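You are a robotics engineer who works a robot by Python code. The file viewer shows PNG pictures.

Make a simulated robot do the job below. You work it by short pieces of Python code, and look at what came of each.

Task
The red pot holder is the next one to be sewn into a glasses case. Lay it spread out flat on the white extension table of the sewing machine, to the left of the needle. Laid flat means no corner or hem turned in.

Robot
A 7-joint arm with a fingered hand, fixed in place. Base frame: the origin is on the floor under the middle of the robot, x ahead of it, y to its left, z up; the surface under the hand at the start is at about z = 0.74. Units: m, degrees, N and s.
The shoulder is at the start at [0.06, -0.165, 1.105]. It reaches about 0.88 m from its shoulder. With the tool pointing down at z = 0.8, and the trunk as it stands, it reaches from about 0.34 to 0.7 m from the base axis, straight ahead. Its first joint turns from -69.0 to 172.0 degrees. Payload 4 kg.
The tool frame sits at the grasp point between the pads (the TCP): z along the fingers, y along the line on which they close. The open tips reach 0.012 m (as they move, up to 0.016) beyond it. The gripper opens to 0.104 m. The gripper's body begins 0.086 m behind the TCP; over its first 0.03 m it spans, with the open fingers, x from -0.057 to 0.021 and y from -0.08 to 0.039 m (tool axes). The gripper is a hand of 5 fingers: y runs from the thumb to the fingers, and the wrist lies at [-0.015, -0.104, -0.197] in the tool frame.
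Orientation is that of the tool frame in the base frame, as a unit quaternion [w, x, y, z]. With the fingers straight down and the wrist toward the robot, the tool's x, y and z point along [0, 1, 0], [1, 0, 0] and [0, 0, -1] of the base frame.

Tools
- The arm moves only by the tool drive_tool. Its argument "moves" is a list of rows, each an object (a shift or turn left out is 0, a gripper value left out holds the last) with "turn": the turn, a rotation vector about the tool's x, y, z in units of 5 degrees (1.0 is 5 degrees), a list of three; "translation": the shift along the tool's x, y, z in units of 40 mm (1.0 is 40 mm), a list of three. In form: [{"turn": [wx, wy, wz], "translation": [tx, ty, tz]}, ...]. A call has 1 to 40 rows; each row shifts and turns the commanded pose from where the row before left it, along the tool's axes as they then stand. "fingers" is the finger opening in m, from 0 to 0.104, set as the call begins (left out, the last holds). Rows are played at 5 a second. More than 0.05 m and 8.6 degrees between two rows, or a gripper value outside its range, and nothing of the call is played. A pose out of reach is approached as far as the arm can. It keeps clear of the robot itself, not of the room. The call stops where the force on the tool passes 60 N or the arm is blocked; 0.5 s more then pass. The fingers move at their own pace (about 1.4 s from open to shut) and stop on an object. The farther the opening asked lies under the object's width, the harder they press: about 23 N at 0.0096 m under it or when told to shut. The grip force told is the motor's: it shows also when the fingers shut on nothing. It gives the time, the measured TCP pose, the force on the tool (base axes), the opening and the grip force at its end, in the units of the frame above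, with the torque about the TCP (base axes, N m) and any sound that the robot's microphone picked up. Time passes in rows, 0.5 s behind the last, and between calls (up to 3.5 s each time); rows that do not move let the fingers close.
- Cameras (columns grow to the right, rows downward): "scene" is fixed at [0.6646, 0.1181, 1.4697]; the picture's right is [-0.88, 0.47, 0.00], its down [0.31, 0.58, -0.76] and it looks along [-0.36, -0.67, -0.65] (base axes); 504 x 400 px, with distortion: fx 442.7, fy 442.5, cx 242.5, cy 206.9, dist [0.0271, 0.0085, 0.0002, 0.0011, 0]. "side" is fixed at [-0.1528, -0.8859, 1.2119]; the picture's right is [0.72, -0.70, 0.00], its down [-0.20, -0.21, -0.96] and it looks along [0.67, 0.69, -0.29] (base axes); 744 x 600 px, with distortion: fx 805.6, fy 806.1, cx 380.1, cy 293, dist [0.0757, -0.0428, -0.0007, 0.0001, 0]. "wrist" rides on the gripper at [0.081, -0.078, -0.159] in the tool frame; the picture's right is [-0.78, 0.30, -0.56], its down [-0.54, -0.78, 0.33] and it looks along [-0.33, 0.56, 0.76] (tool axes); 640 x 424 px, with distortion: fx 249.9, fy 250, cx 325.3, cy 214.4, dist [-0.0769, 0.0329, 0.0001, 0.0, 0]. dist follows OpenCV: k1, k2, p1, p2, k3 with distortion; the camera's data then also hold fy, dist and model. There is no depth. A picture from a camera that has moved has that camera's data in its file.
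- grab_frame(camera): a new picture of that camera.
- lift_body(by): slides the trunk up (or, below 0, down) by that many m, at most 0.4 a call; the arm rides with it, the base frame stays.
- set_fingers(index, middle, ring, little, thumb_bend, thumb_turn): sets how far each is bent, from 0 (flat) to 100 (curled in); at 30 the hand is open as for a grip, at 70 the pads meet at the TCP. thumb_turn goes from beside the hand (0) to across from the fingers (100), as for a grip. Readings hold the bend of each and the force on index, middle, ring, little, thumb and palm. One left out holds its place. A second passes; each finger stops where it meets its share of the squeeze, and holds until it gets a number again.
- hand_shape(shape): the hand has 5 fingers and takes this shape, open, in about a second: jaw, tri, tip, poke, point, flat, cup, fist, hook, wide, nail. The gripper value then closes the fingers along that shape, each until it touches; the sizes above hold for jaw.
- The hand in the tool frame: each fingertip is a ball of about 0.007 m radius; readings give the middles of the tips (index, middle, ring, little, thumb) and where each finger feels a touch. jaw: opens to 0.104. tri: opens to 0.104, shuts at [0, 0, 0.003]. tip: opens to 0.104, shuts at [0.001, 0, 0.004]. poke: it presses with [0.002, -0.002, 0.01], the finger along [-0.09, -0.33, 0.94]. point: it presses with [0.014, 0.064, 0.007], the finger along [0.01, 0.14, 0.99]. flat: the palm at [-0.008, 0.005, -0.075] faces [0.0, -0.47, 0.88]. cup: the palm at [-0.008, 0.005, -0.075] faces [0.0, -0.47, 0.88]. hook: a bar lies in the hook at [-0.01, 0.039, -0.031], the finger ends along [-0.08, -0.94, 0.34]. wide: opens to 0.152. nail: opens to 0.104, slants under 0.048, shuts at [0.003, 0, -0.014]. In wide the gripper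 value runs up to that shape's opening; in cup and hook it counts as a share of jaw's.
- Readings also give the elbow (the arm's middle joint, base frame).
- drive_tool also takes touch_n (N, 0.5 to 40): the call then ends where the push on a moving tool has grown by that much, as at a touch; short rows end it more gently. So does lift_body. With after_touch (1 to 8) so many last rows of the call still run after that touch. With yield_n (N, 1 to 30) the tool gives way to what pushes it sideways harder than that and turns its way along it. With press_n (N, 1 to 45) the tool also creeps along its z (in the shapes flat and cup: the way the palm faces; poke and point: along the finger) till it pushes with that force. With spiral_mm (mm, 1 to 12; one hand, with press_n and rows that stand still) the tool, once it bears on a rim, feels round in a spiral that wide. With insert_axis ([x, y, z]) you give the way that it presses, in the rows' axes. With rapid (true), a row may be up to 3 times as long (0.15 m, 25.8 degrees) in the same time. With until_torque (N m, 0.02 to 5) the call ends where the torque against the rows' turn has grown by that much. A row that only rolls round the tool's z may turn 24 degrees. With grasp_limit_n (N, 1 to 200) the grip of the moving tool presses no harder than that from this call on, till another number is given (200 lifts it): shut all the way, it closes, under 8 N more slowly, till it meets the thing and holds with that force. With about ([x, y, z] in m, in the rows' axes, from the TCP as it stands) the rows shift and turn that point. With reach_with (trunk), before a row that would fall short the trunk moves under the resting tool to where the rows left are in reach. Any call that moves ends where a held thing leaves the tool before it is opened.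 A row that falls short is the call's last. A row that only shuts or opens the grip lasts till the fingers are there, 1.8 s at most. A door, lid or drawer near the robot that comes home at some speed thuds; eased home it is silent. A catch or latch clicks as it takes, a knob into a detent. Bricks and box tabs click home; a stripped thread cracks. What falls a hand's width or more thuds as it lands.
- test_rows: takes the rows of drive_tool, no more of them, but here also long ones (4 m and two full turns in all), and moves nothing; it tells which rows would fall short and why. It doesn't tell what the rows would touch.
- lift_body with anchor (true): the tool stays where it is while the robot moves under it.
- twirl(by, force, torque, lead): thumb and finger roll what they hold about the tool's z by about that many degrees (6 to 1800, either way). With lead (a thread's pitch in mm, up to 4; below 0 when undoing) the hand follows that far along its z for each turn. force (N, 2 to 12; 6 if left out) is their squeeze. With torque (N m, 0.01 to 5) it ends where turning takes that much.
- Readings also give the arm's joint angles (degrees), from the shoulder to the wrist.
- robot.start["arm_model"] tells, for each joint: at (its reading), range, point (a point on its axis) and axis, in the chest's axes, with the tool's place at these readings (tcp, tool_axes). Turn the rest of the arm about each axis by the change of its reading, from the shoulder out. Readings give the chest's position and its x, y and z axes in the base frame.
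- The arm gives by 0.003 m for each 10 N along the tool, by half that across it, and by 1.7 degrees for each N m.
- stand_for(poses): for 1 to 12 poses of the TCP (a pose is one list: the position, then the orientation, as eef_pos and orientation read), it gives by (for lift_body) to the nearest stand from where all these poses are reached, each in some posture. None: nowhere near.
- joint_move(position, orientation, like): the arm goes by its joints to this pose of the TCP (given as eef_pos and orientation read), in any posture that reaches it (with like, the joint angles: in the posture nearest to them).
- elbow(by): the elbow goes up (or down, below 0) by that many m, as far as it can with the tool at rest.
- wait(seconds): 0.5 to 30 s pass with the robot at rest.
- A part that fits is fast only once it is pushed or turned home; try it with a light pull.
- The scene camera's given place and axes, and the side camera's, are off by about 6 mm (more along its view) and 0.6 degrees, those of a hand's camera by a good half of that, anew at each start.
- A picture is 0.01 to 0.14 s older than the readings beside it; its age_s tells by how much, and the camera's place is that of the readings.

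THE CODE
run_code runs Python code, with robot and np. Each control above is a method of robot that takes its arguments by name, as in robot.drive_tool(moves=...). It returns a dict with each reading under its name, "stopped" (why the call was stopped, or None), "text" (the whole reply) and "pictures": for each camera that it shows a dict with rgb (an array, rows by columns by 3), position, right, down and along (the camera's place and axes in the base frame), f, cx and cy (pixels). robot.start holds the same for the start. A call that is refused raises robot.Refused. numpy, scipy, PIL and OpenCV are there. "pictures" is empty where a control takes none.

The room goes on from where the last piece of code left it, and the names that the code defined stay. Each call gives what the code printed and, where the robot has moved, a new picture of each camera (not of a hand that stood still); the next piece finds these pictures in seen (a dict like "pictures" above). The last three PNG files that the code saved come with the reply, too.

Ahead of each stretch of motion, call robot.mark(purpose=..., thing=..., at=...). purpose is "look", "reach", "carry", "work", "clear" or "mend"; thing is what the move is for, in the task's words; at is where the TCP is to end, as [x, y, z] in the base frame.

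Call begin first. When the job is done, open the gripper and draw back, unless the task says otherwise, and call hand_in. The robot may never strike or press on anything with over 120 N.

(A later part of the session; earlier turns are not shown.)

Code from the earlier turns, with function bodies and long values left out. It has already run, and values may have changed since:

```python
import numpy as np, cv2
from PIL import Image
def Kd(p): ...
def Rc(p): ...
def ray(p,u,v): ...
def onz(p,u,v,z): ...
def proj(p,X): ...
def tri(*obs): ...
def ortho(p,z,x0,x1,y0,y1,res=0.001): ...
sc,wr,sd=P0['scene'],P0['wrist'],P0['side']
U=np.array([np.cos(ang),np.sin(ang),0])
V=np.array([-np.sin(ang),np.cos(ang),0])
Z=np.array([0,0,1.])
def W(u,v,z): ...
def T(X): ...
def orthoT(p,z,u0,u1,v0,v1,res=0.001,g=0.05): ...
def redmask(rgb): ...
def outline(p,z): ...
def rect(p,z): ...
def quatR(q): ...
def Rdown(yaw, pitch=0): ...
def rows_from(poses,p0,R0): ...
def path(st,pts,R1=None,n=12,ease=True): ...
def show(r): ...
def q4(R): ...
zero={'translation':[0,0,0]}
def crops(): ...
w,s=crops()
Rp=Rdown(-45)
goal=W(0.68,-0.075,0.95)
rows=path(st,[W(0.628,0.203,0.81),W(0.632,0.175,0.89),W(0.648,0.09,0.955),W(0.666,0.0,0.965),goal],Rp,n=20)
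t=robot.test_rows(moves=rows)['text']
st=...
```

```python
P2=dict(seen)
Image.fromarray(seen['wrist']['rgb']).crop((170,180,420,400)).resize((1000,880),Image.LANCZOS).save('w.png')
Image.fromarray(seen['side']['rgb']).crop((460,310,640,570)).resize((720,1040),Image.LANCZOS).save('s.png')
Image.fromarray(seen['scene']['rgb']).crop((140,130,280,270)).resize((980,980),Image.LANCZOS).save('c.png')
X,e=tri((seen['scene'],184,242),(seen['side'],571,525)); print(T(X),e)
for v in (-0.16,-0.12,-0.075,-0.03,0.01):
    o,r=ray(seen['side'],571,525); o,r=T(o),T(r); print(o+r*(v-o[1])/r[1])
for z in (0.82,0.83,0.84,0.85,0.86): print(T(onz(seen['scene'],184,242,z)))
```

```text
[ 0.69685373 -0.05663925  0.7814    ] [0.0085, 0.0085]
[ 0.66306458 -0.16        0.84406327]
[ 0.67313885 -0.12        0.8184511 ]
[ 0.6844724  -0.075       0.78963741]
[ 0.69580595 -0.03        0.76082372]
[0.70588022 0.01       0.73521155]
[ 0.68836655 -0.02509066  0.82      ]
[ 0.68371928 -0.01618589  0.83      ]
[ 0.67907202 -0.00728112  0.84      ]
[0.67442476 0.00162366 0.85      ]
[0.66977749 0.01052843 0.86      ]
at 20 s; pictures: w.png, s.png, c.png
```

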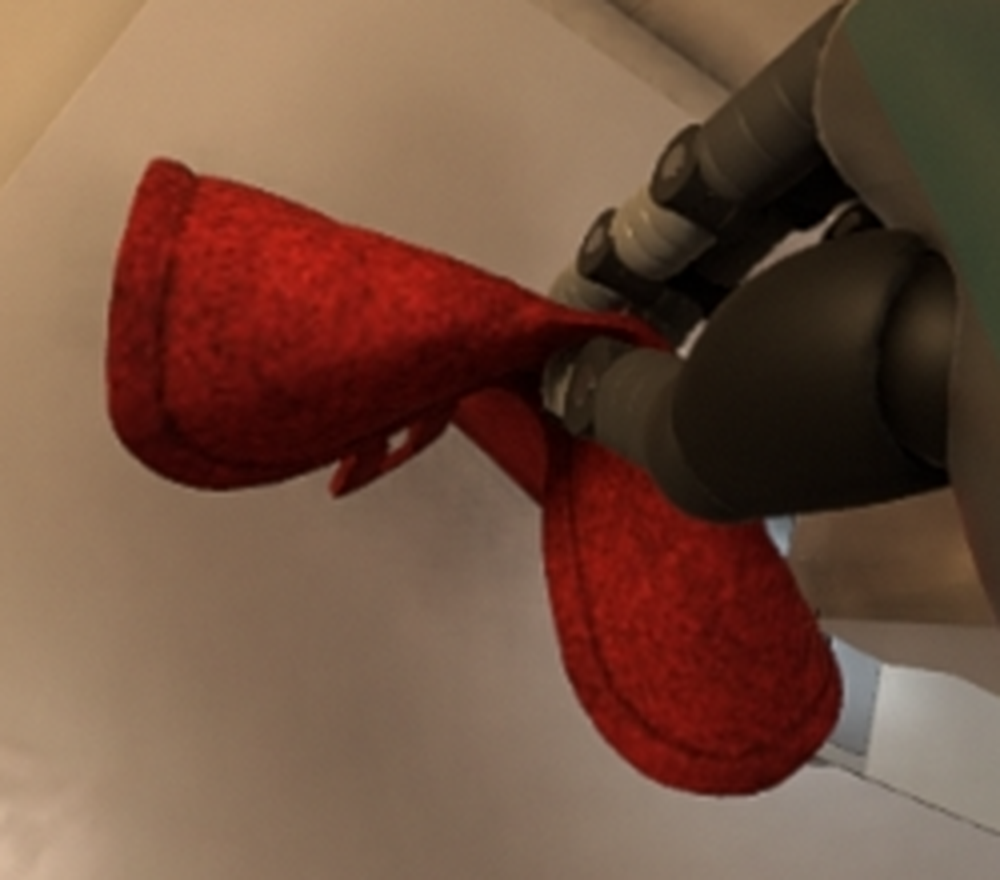

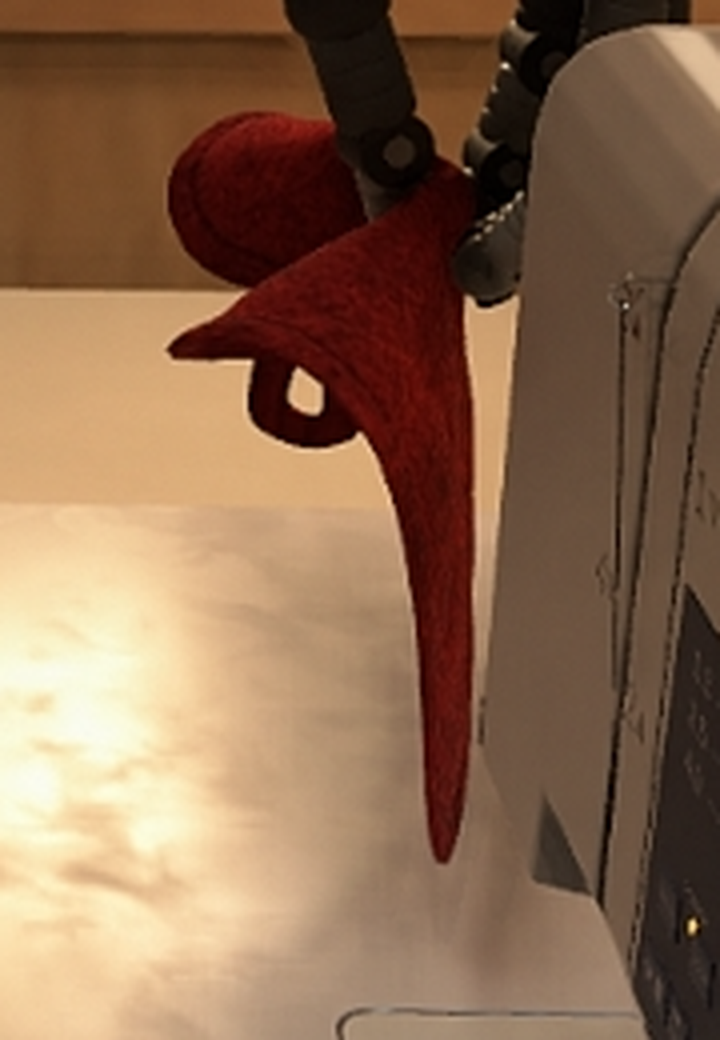

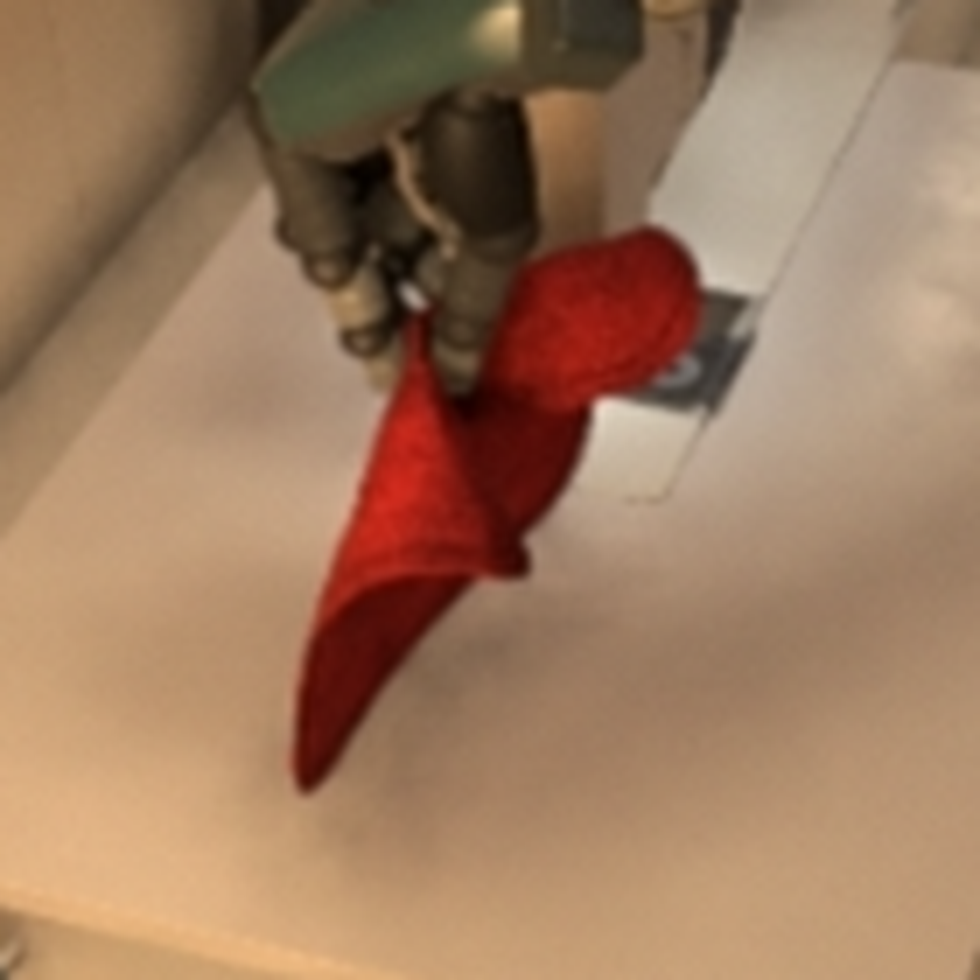

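```python
tcp=T(st['eef_pos'])
for a,b in [((254.5,302),(526,415)),((254.5,302),(535,420)),((262,298),(540,419))]:
    X,e=tri((P2['wrist'],*a),(P2['side'],*b)); print('loop',(T(X)-tcp).round(4),e)
X,e=tri((P2['wrist'],170+800/4,180+760/4),(P2['side'],503,398),(P2['scene'],140+690/7,130+260/7)); print('right front corner',(T(X)-tcp).round(4),e)
X,e=tri((P2['wrist'],170+150/4,180+470/4),(P2['side'],503,358),(P2['scene'],140+525/7,130+565/7)); print('left front corner',(T(X)-tcp).round(4),e)
Image.fromarray(np.hstack([orthoT(P2['wrist'],0.82,0.45,0.9,-0.35,0.1),orthoT(P2['scene'],0.82,0.45,0.9,-0.35,0.1)])).save('o1.png')
for z in (0.87,0.88,0.89,0.9): print(z,T(onz(sc,382/2,335/2,z)).round(3),T(onz(sc,452/2,347/2,z)).round(3),T(onz(sd,1162/2,990/2,z)).round(3))
```

```text
loop [-0.0362  0.0188 -0.056 ] [0.0002, 0.0002]
loop [-0.0317  0.0169 -0.0606] [0.0038, 0.0038]
loop [-0.0272  0.0132 -0.0578] [0.0031, 0.0031]
right front corner [-0.0656 -0.0682 -0.0006] [0.0099, 0.005, 0.0051]
left front corner [-0.057   0.0577 -0.0163] [0.0036, 0.0035, 0.0068]
0.87 [ 0.743 -0.209  0.87 ] [ 0.658 -0.21   0.87 ] [ 0.67  -0.158  0.87 ]
0.88 [ 0.737 -0.196  0.88 ] [ 0.654 -0.198  0.88 ] [ 0.665 -0.175  0.88 ]
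0.89 [ 0.731 -0.183  0.89 ] [ 0.649 -0.185  0.89 ] [ 0.661 -0.192  0.89 ]
0.9 [ 0.725 -0.171  0.9  ] [ 0.645 -0.172  0.9  ] [ 0.657 -0.209  0.9  ]
at 20 s; pictures: o1.png
```

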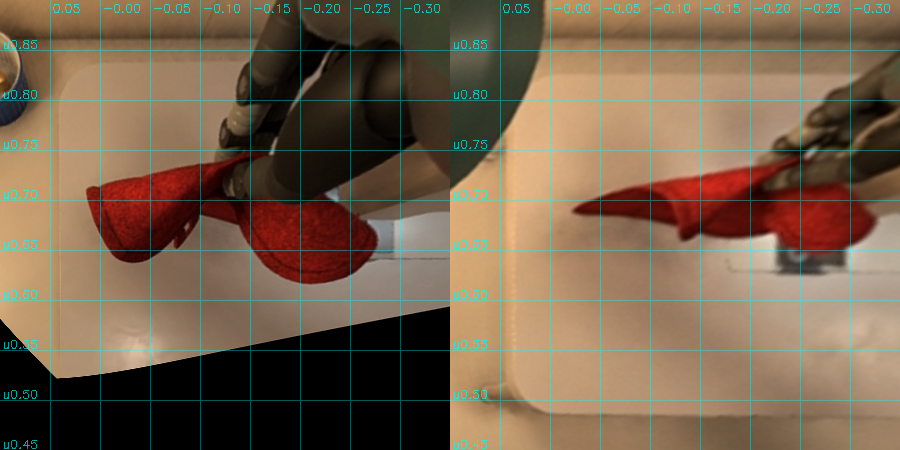

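```python
vv=-0.068
goal=W(0.622,vv,0.848)
rows=path(st,[W(0.676,-0.071,0.926),W(0.652,vv,0.903),W(0.615,vv,0.888),W(0.608,vv,0.872),goal],Rp,n=16)
t=robot.test_rows(moves=rows)['text']; print(t)
def save3():
    g={c:robot.grab_frame(camera=c)['pictures'][c] for c in ('wrist','side','scene')}
    Image.fromarray(g['wrist']['rgb']).crop((160,100,440,400)).resize((980,1050),Image.LANCZOS).save('w.png')
    Image.fromarray(g['side']['rgb']).crop((400,400,680,600)).resize((1120,800),Image.LANCZOS).save('s.png')
    Image.fromarray(g['scene']['rgb']).crop((130,150,290,290)).resize((960,840),Image.LANCZOS).save('c.png')
    return g
if t.startswith('every row'):
    robot.mark(purpose='carry',thing='red pot holder',at=[float(x) for x in W(0.628,vv,0.832)])
    st=robot.drive_tool(moves=rows); show(st); g=save3()
```

```text
every row is in reach
fingertips at the last pose, as now bent (base frame): [[0.4, -0.49, 0.844], [0.388, -0.5, 0.844], [0.374, -0.509, 0.848], [0.364, -0.522, 0.86], [0.385, -0.483, 0.845]]
{'stopped': None, 'eef_pos': [0.393, -0.4903, 0.848], 'orientation': [0.002, 0.924, 0.383, 0.003], 'ft_force': [-0.2, 1.0, 0.3], 'torque': [-0.01, 0.02, -0.02], 'opening': 0.0, 'finger_force': 22.9, 'finger forces': [0.0, 0.1, 0.0, 0.0, 0.1, 0.0], 'fingertips': [[0.0046, 0.005, 0.0051], [-0.0108, 0.0039, 0.0039], [-0.0277, -0.0006, -0.0004], [-0.0431, 0.0022, -0.0119], [-0.0007, -0.01, 0.0027]], 'bend': [69.0, 71.0, 72.0, 72.0, 70.0, 100.0], 'joint angles': [32.8, 112.1, -46.8, 121.8, 60.8, -56.8, 78.7], 'elbow': [0.0086, -0.4856, 1.1522]}
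desk frame [ 0.6246 -0.0688  0.848 ]
at 23 s; pictures: scene, wrist, side, w.png, s.png, c.png
```

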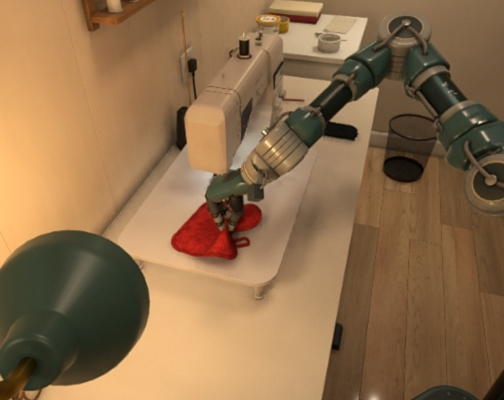

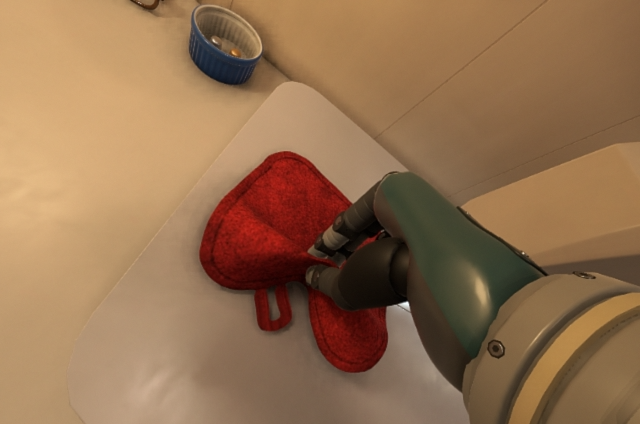

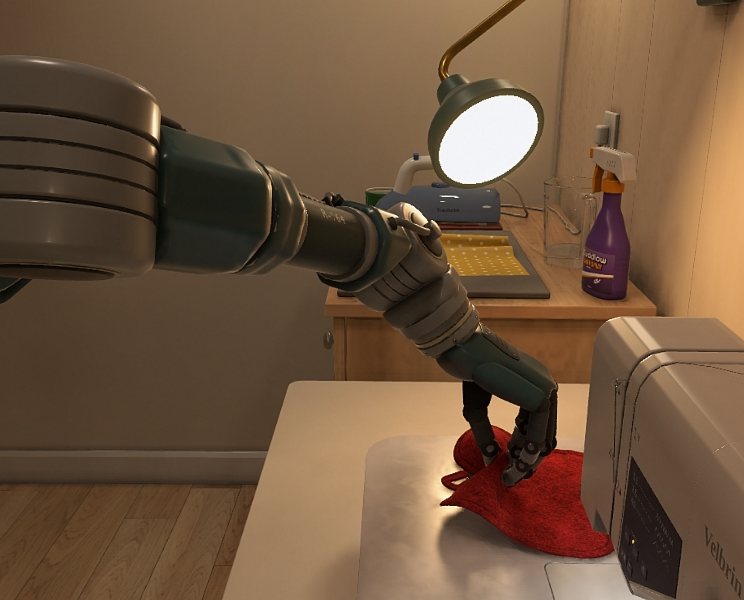

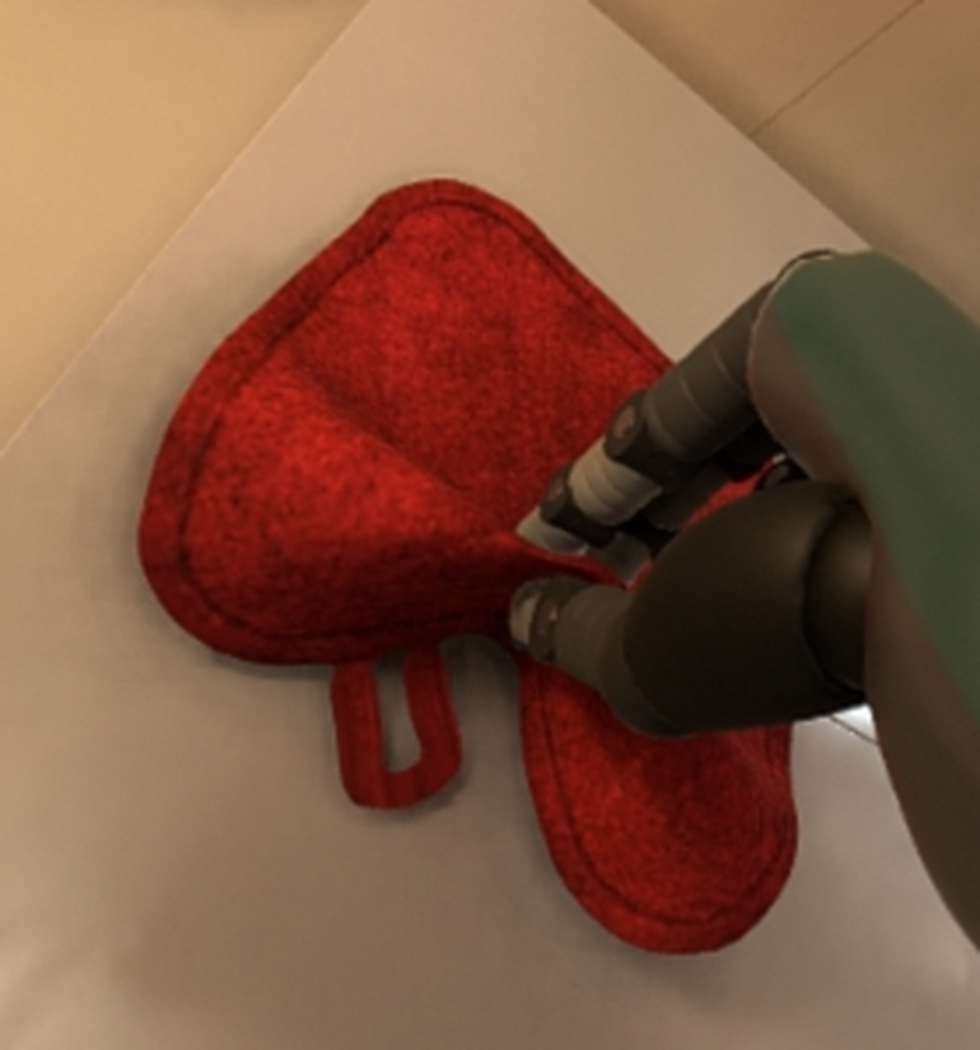

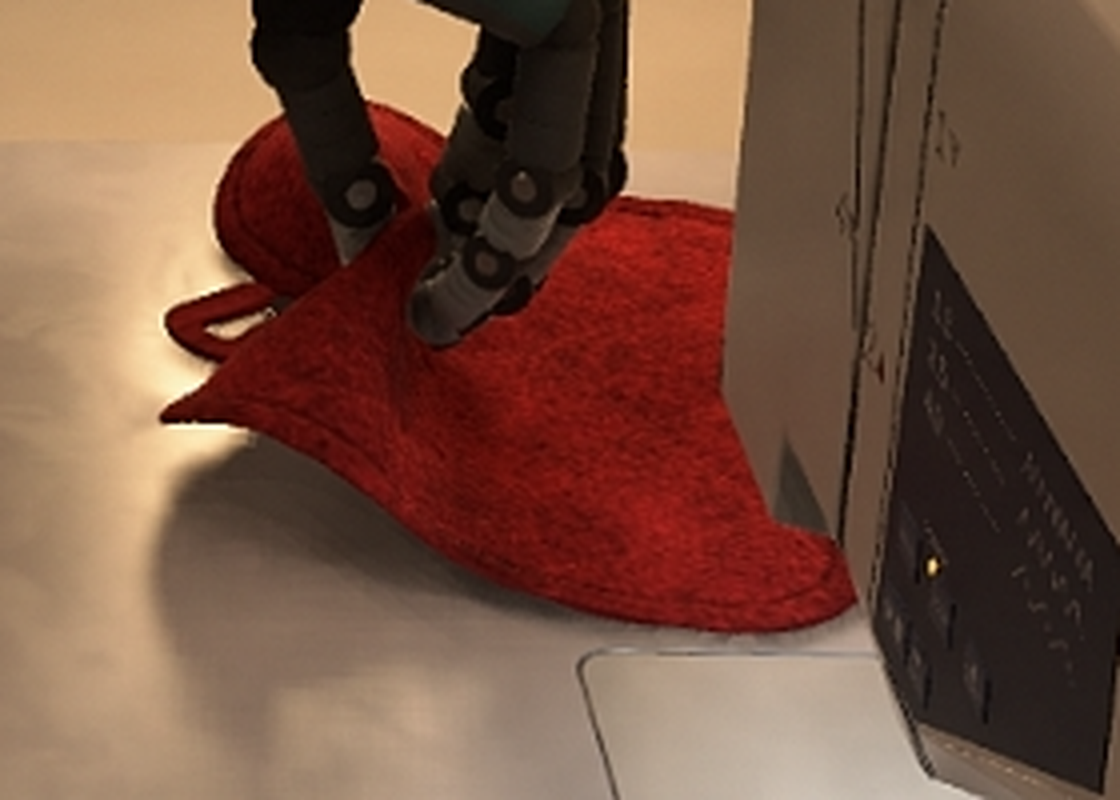

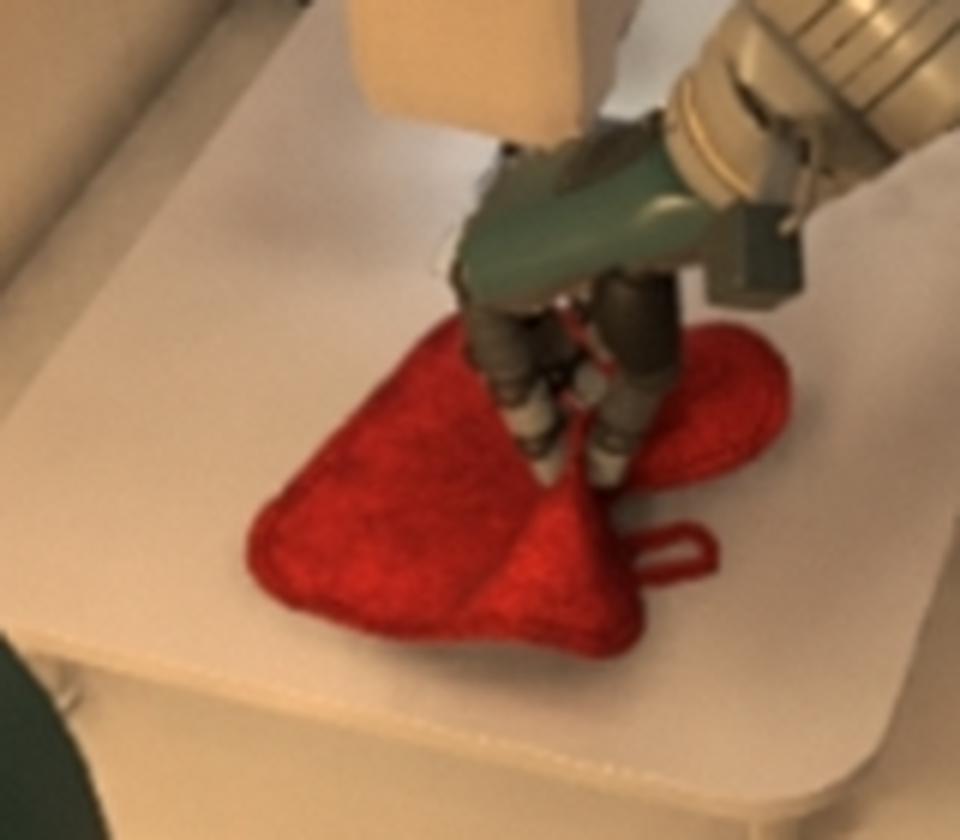

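```python
p0=np.array(st['eef_pos']);R0=quatR(st['orientation'])
poses=[(W(0.626,vv,0.844),Rp),(W(0.628,vv,0.840),Rp)]+[(W(0.629,vv,z),Rp) for z in np.arange(0.8375,0.822,-0.002)]
st=robot.drive_tool(moves=rows_from(poses,p0,R0),touch_n=2.5); show(st); print(st['text'])
if st['stopped'] or st['ft_force'][2]>1.5:
    robot.mark(purpose='clear',thing='red pot holder',at=[float(x) for x in st['eef_pos']])
    st=robot.drive_tool(moves=[zero]*4,fingers=0.055); show(st)
g=save3()
```

```text
{'stopped': "stopped in row 7: the force on the tool changed by as much as was asked; the commanded pose now lies on the row's line, as far along as the tool got", 'eef_pos': [0.3958, -0.4928, 0.8347], 'orientation': [-0.002, 0.924, 0.383, 0.0], 'ft_force': [-0.4, 0.5, 0.9], 'torque': [0.0, 0.02, 0.01], 'opening': 0.0, 'finger_force': 23.3, 'finger forces': [0.0, 0.1, 0.0, 0.0, 0.0, 0.0], 'fingertips': [[0.0046, 0.005, 0.0051], [-0.0108, 0.0039, 0.0039], [-0.0277, -0.0006, -0.0004], [-0.0431, 0.0022, -0.0119], [-0.0007, -0.01, 0.0027]], 'bend': [69.0, 71.0, 72.0, 72.0, 70.0, 100.0], 'joint angles': [31.9, 110.6, -47.7, 120.6, 59.4, -56.3, 79.1], 'elbow': [0.0181, -0.4879, 1.1434]}
desk frame [ 0.6283 -0.0686  0.8347]
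t: 25.3
eef_pos: [0.3958, -0.4928, 0.8347]
orientation: [-0.002, 0.924, 0.383, 0.0]
ft_force: [-0.4, 0.5, 0.9]
torque: [0.0, 0.02, 0.01]
opening: 0.0
finger_force: 23.3
shape: jaw
bend: [69.0, 71.0, 72.0, 72.0, 70.0, 100.0]
finger forces: [0.0, 0.1, 0.0, 0.0, 0.0, 0.0]
fingertips: [[0.0046, 0.005, 0.0051], [-0.0108, 0.0039, 0.0039], [-0.0277, -0.0006, -0.0004], [-0.0431, 0.0022, -0.0119], [-0.0007, -0.01, 0.0027]]
joint angles: [31.9, 110.6, -47.7, 120.6, 59.4, -56.3, 79.1]
elbow: [0.0181, -0.4879, 1.1434]
joints allow a turn about the tool's z of: [60.0, -30.0]
trunk travel left (down, up): [-0.542, 0.368]
chest position: [0.0011, -0.0053, 1.0467]
chest axes: [[1.0, 0.0, -0.0007], [0.0, 1.0, 0.004], [0.0007, -0.004, 1.0]]
stopped in row 7: the force on the tool changed by as much as was asked; the commanded pose now lies on the row's line, as far along as the tool got
{'stopped': None, 'eef_pos': [0.3963, -0.4919, 0.834], 'orientation': [-0.002, 0.924, 0.383, 0.0], 'ft_force': [-0.1, 0.0, 1.0], 'torque': [0.02, -0.01, -0.03], 'opening': 0.0559, 'finger_force': 0.3, 'finger forces': [0.0, 0.0, 0.0, 0.0, 0.0, 0.1], 'fingertips': [[0.0057, 0.0344, 0.0038], [-0.0107, 0.035, 0.0035], [-0.0266, 0.0355, 0.0], [-0.0428, 0.0365, -0.012], [-0.0007, -0.0359, 0.0033]], 'bend': [49.0, 49.0, 49.0, 49.0, 49.0, 100.0], 'joint angles': [31.9, 110.3, -47.5, 120.7, 59.2, -56.5, 79.3], 'elbow': [0.0176, -0.4908, 1.1418]}
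desk frame [ 0.6281 -0.0676  0.834 ]
at 27 s; pictures: scene, wrist, side, w.png, s.png, c.png
```

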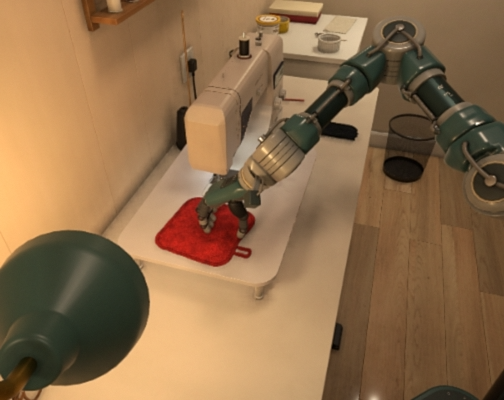

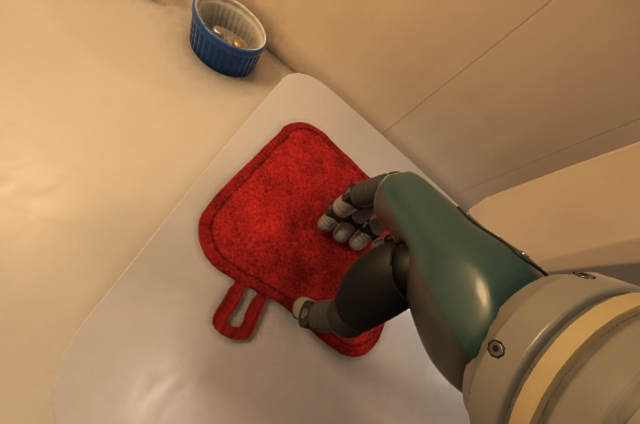

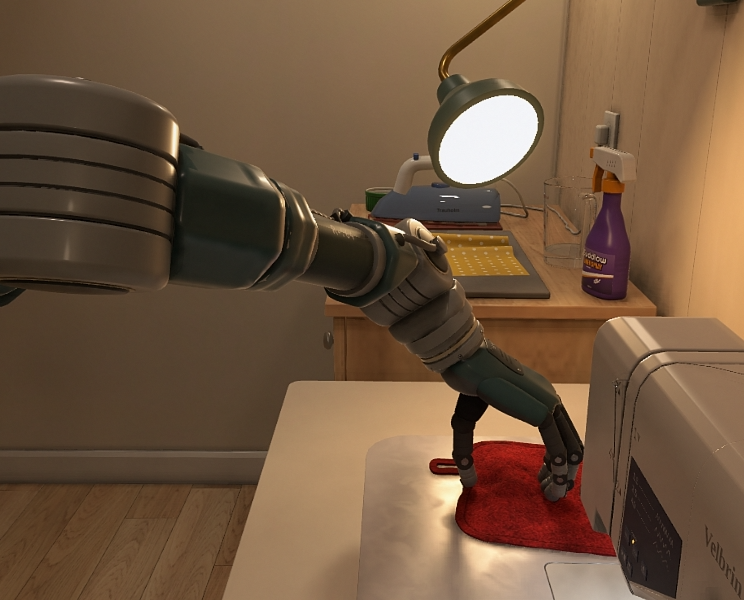

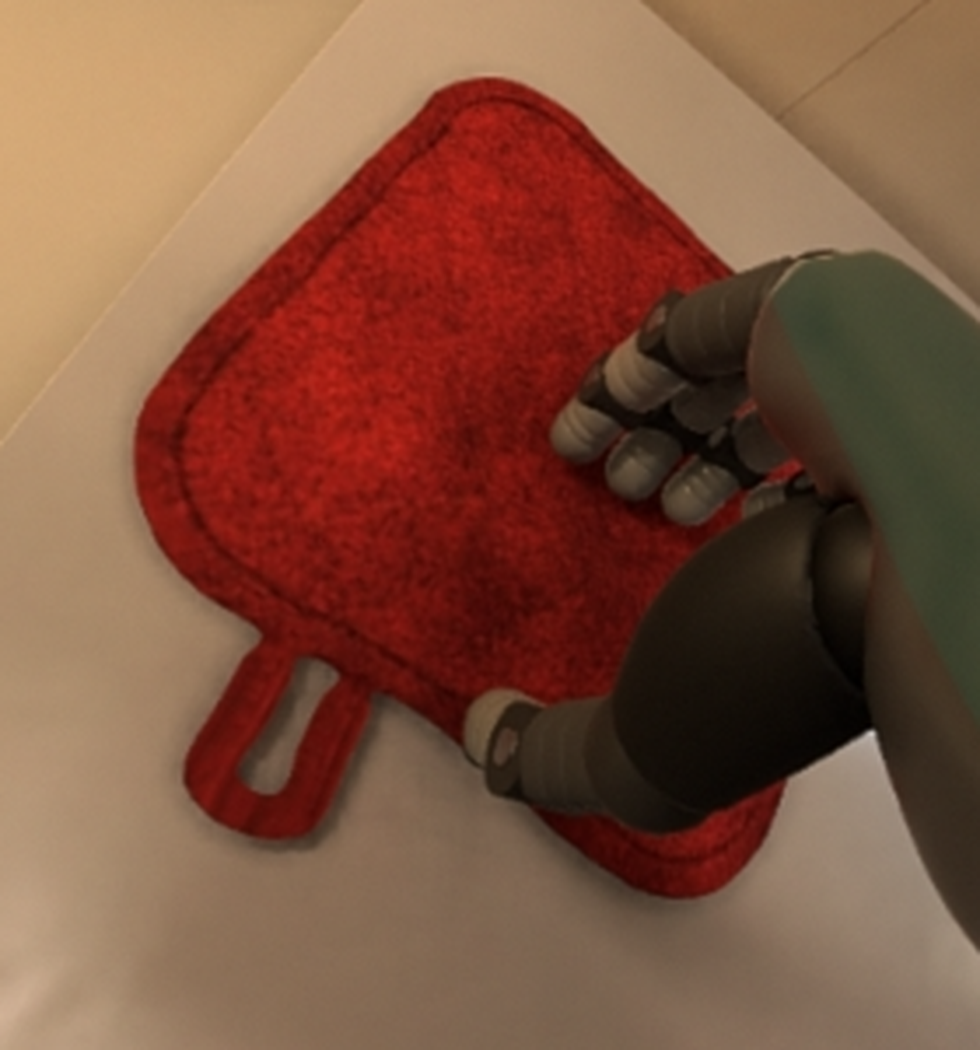

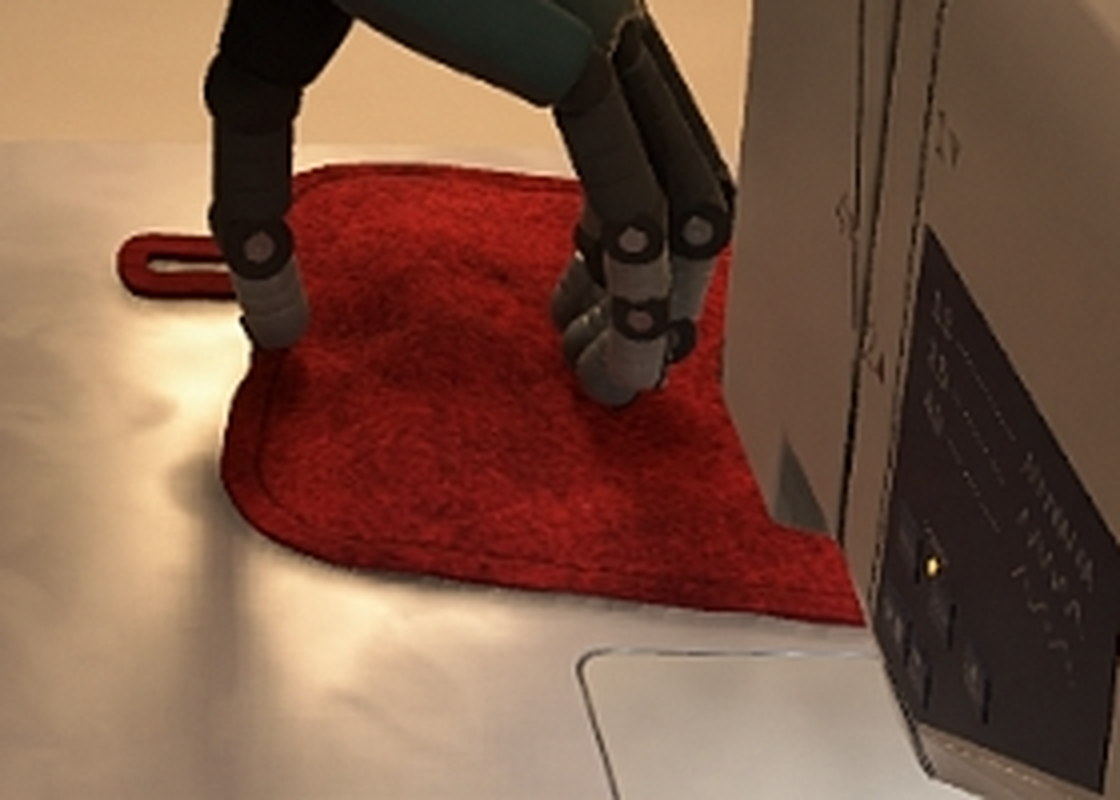

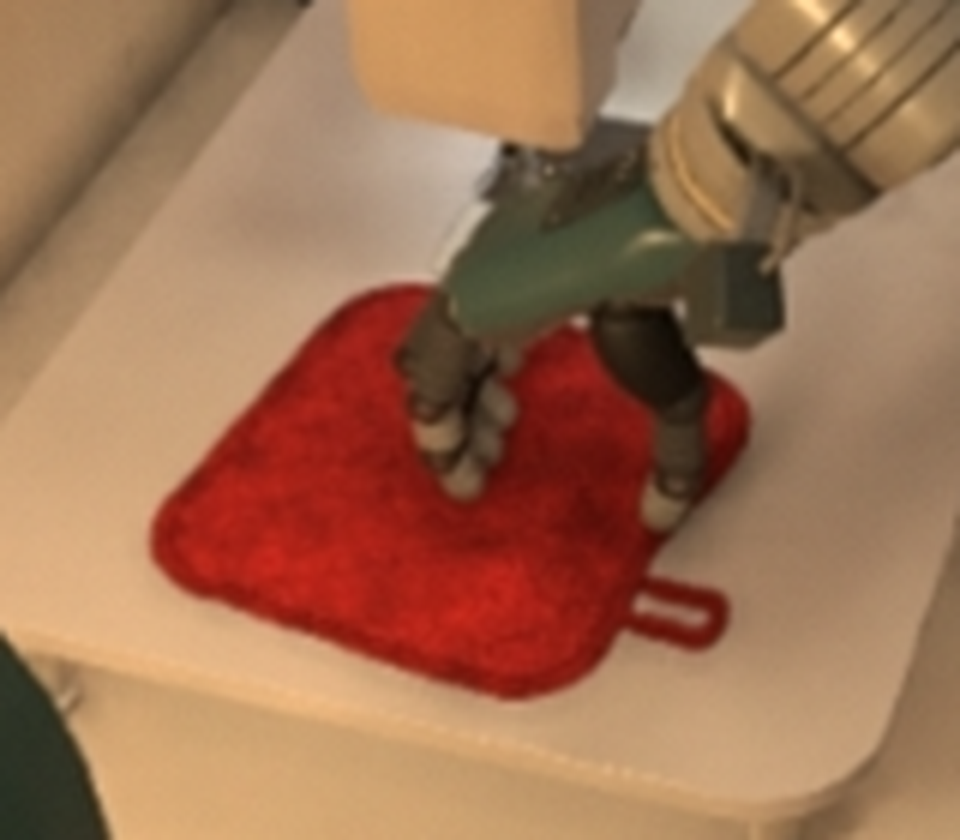

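```python
goal=W(0.52,-0.03,1.02)
rows=path(st,[W(0.627,-0.067,0.87),W(0.59,-0.055,0.955),goal],Rp,n=12)
t=robot.test_rows(moves=rows)['text']; print(t)
if t.startswith('every row'):
    robot.mark(purpose='clear',thing='red pot holder',at=[float(x) for x in goal])
    st=robot.drive_tool(moves=rows,fingers=0.104); show(st); g=save3()
    Image.fromarray(np.hstack([orthoT(g[c],0.823,0.47,0.87,-0.28,0.08,res=0.0007) for c in ('wrist','scene','side')])).save('w.png')
    print(rect(g['scene'],0.823),rect(g['wrist'],0.823))
```

```text
every row is in reach
fingertips at the last pose, as now bent (base frame): [[0.376, -0.409, 1.016], [0.364, -0.421, 1.016], [0.353, -0.432, 1.02], [0.343, -0.444, 1.032], [0.322, -0.362, 1.016]]
{'stopped': None, 'eef_pos': [0.3477, -0.3885, 1.0197], 'orientation': [0.003, 0.924, 0.383, -0.004], 'ft_force': [0.1, 0.6, -0.1], 'torque': [-0.01, 0.0, -0.02], 'opening': 0.0944, 'finger_force': 0.0, 'finger forces': [0.0, 0.0, 0.0, 0.0, 0.0, 0.0], 'fingertips': [[0.0054, 0.0588, 0.0017], [-0.0114, 0.0586, 0.0042], [-0.0263, 0.059, 0.0011], [-0.0428, 0.0572, -0.0189], [0.0004, -0.0595, 0.0009]], 'bend': [31.0, 30.0, 30.0, 30.0, 35.0, 98.0], 'joint angles': [35.6, 121.8, -13.6, 131.8, 89.9, -81.2, 75.8], 'elbow': [-0.0255, -0.458, 1.1979]}
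desk frame [ 0.5206 -0.0288  1.0197]
((0.6575672607421875, -0.0722032470703125), (174.70123291015625, 172.16331481933594), 81.74057006835938) ((0.6666799926757813, -0.06974005126953126), (178.61517333984375, 174.65538024902344), 81.8698959350586)
at 30 s; pictures: scene, wrist, side, s.png, c.png, w.png
```

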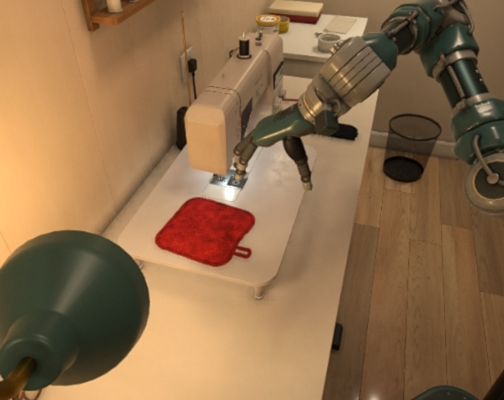

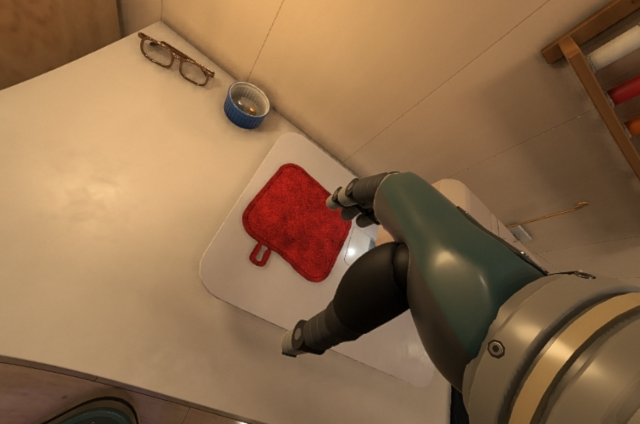

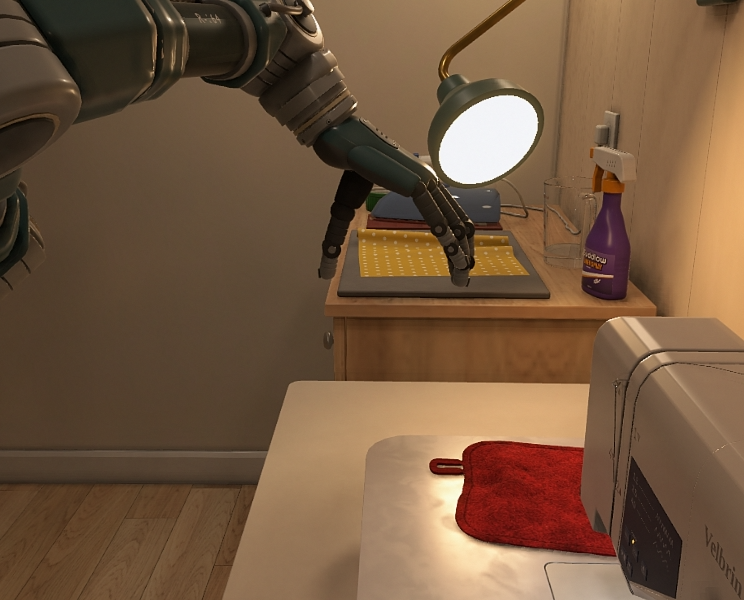

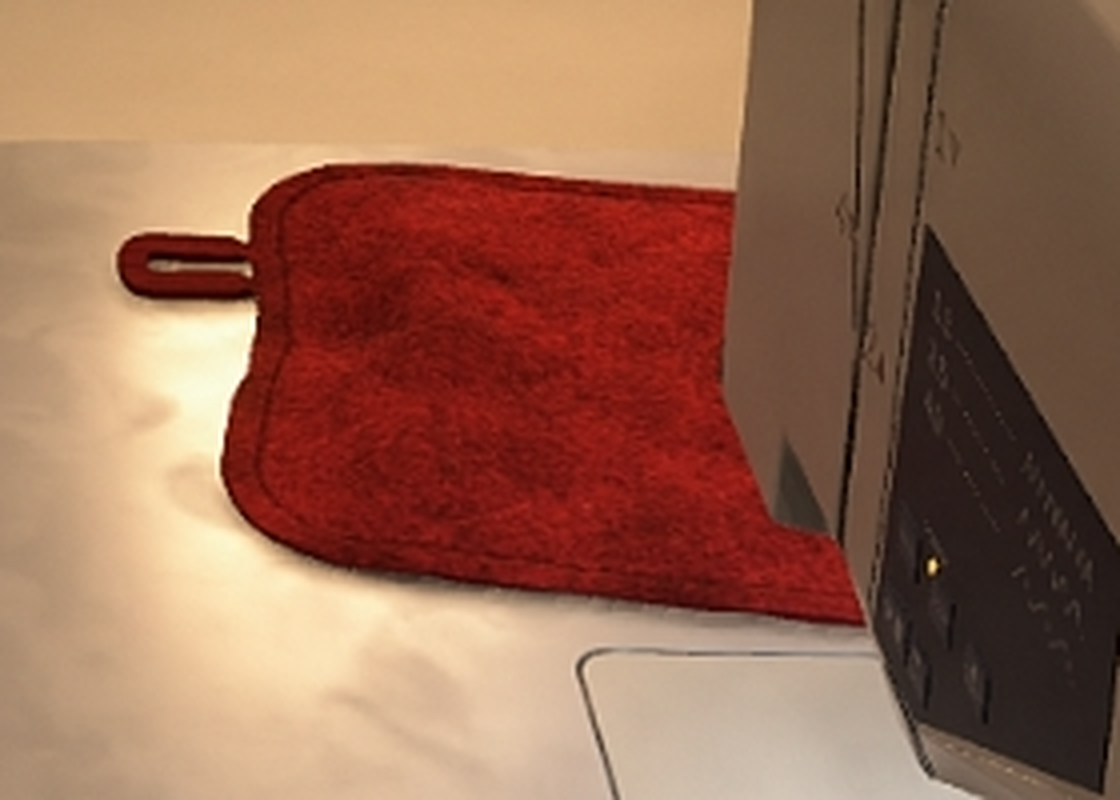

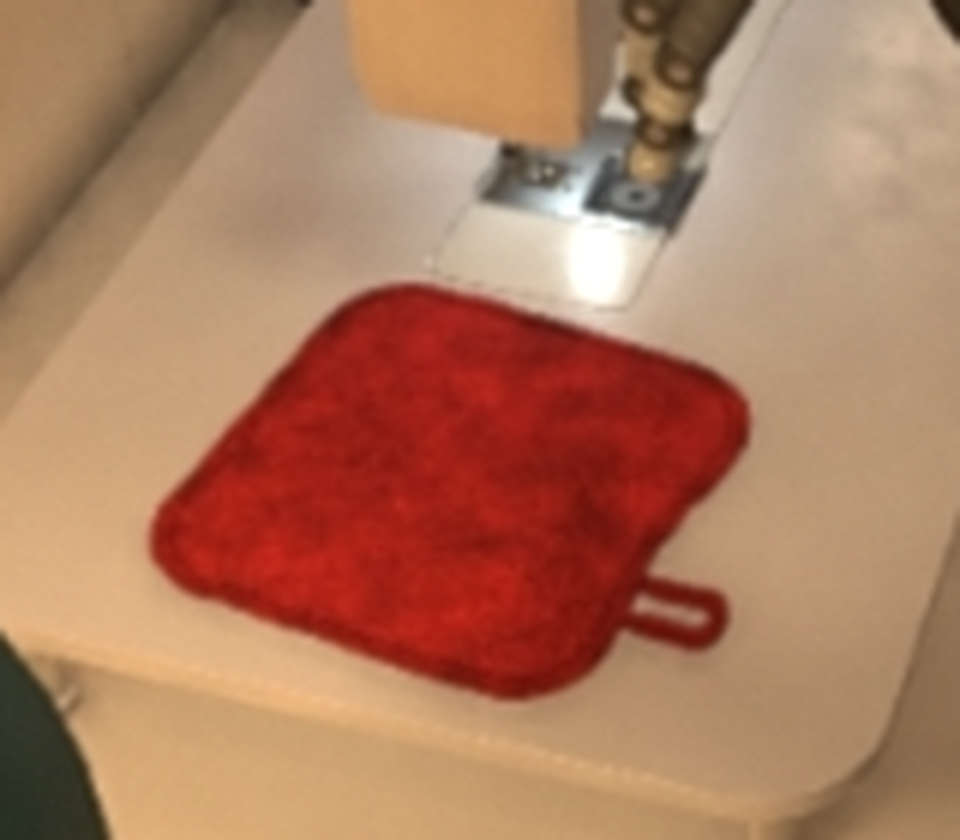

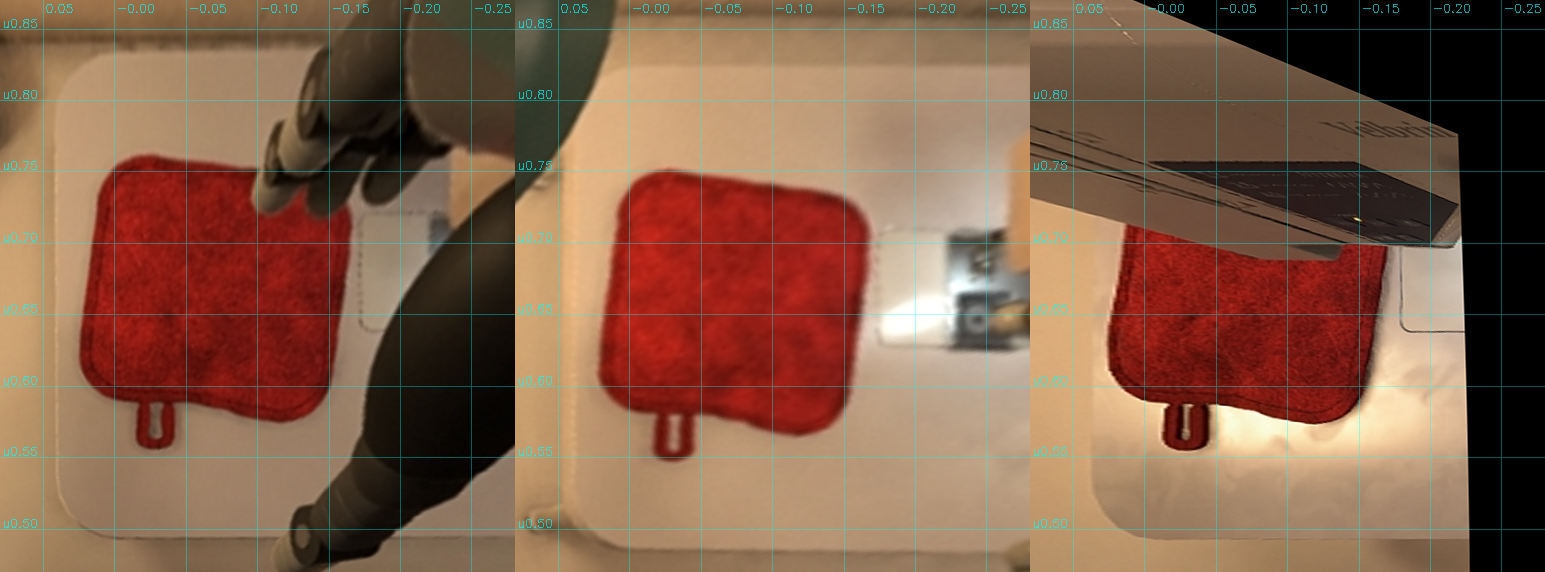

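```python
from scipy.ndimage import gaussian_filter as gf
def avg(c,n=6):
    ps=[robot.grab_frame(camera=c)['pictures'][c] for _ in range(n)]; p=dict(ps[-1]); p['rgb']=np.mean([q['rgb'].astype(np.float32) for q in ps],0); return p
A={c:avg(c) for c in ('wrist','side','scene')}
def samp(p,z,du=0,dv=0,res=0.001,box=(0.55,0.78,-0.18,0.04)):
    us=np.arange(box[1],box[0],-res); vs=np.arange(box[3],box[2],-res); UU,VV=np.meshgrid(us+du,vs+dv,indexing='ij')
    P=UU.reshape(-1,1)*U+VV.reshape(-1,1)*V+z*Z; uv=proj(p,P).reshape(*UU.shape,2).astype(np.float32)
    return cv2.remap(p['rgb'].astype(np.float32),uv[...,0],uv[...,1],cv2.INTER_CUBIC)
def feat(im):
    l=np.log(np.maximum(im[...,0],1)); return gf(l,1.2)-gf(l,5)
def ncc(a,b,s): return gf(a*b,s)/np.sqrt(gf(a*a,s)*gf(b*b,s)+1e-12)
# align side to wrist on the far, flat part
a=feat(samp(A['wrist'],0.823)); best=[]
for du in np.arange(-0.006,0.0061,0.001):
    for dv in np.arange(-0.008,0.0081,0.001):
        b=feat(samp(A['side'],0.823,du,dv)); sl=(slice(72,100),slice(50,170)); best.append((np.corrcoef(a[sl].ravel(),b[sl].ravel())[0,1],du,dv))
best.sort(reverse=True); print(np.round(best[:4],3)); _,du,dv=best[0]
zs=np.arange(0.817,0.842,0.001)
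C=np.array([ncc(feat(samp(A['wrist'],z)),feat(samp(A['side'],z,du,dv)),6) for z in zs])
H=zs[C.argmax(0)]; Q=C.max(0)
print('v   ',np.round(0.04-np.arange(30,200,15)*0.001,3))
for r in range(75,205,10): print(round(0.78-r*0.001,3),' '.join(f'{(H[r,c]-0.823)*1000:4.0f}({Q[r,c]:.1f})' for c in range(30,200,15)))
vis=cv2.applyColorMap(np.uint8((H-zs[0])/(zs[-1]-zs[0])*255),cv2.COLORMAP_JET)[...,::-1]*(Q>0.4)[...,None]
Image.fromarray(np.hstack([np.uint8(np.clip(samp(A['wrist'],0.823),0,255)),np.uint8(vis)])).resize((1320,690)).save('h.png')
Image.fromarray(np.uint8(np.clip(A['side']['rgb']*1.5,0,255))).crop((420,420,630,570)).resize((1260,900),Image.LANCZOS).save('s.png')
def area(p,z):
    im=samp(p,z,box=(0.5,0.8,-0.2,0.35)); m=redmask(np.clip(im,0,255)); return m.sum()
print('area mm2 before (wrist)',area(wr,0.743),'now (scene)',area(A['scene'],0.823))
```

```text
[[ 0.191  0.001 -0.001]
 [ 0.189  0.002 -0.001]
 [ 0.186  0.001  0.   ]
 [ 0.185  0.002  0.   ]]
v    [ 0.01  -0.005 -0.02  -0.035 -0.05  -0.065 -0.08  -0.095 -0.11  -0.125
 -0.14  -0.155]
0.705    0(0.9)    0(0.4)   -1(0.6)   19(0.3)   -6(0.2)    1(0.2)   -3(0.1)   16(0.3)   -2(0.3)   -1(0.3)    9(0.4)    3(0.3)
0.695    0(1.0)    0(0.8)    0(0.7)    1(0.4)   12(0.3)   12(0.5)    1(0.5)   17(0.2)   14(0.2)    1(0.2)    3(0.5)   -3(0.3)
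0.685    0(1.0)    1(0.9)    0(0.7)    1(0.6)    0(0.7)    0(0.6)    1(0.8)    1(0.5)    0(0.3)   -1(0.4)    0(0.3)   -3(0.6)
0.675    0(0.9)    1(0.8)    0(0.7)    0(0.6)    0(0.7)    0(0.7)    1(0.8)    1(0.7)    0(0.7)   -1(0.6)    0(0.4)   -3(0.7)
0.665    0(0.9)    1(0.8)    1(0.7)    1(0.6)    1(0.7)    1(0.6)    0(0.7)    1(0.6)    0(0.7)    0(0.6)    1(0.6)   -3(0.8)
0.655    1(0.9)    1(0.6)    2(0.4)    2(0.7)    2(0.7)    1(0.6)    1(0.7)    0(0.7)    1(0.5)    0(0.7)    1(0.6)   -3(0.8)
0.645    1(0.8)   -3(0.3)   -6(0.3)    3(0.7)    3(0.6)   19(0.4)    1(0.7)    1(0.7)    1(0.6)    0(0.7)    1(0.5)   -3(0.7)
0.635    2(0.8)    5(0.5)    7(0.6)    4(0.4)    4(0.3)    9(0.2)    9(0.4)    3(0.4)    4(0.5)    1(0.5)   -6(0.4)   -3(0.6)
0.625    2(0.8)    4(0.5)    8(0.6)    9(0.6)    9(0.7)    9(0.4)    9(0.3)    7(0.5)    5(0.4)   19(0.4)   -3(0.4)   -2(0.8)
0.615    2(0.8)    3(0.6)    5(0.5)    8(0.4)    7(0.6)    5(0.4)    4(0.4)    6(0.6)    7(0.4)   17(0.3)   -3(0.7)   -2(0.8)
0.605    2(0.8)    2(0.8)    4(0.5)    2(0.7)    3(0.7)    3(0.5)    4(0.7)    4(0.7)    4(0.4)    4(0.6)   -2(0.8)   -2(0.9)
0.595    1(0.9)    2(0.9)    1(0.6)    1(0.4)    1(0.6)    2(0.8)    3(0.9)    3(0.7)    3(0.6)   -2(0.5)   -2(0.8)   -2(0.9)
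0.585    1(0.9)    2(0.9)    1(0.6)    0(0.4)    0(0.6)    2(0.9)    2(0.9)    2(0.9)    3(0.8)    6(0.5)   -3(0.8)   -3(0.8)
area mm2 before (wrist) 30189 now (scene) 29442
at 33 s; pictures: h.png, s.png
```

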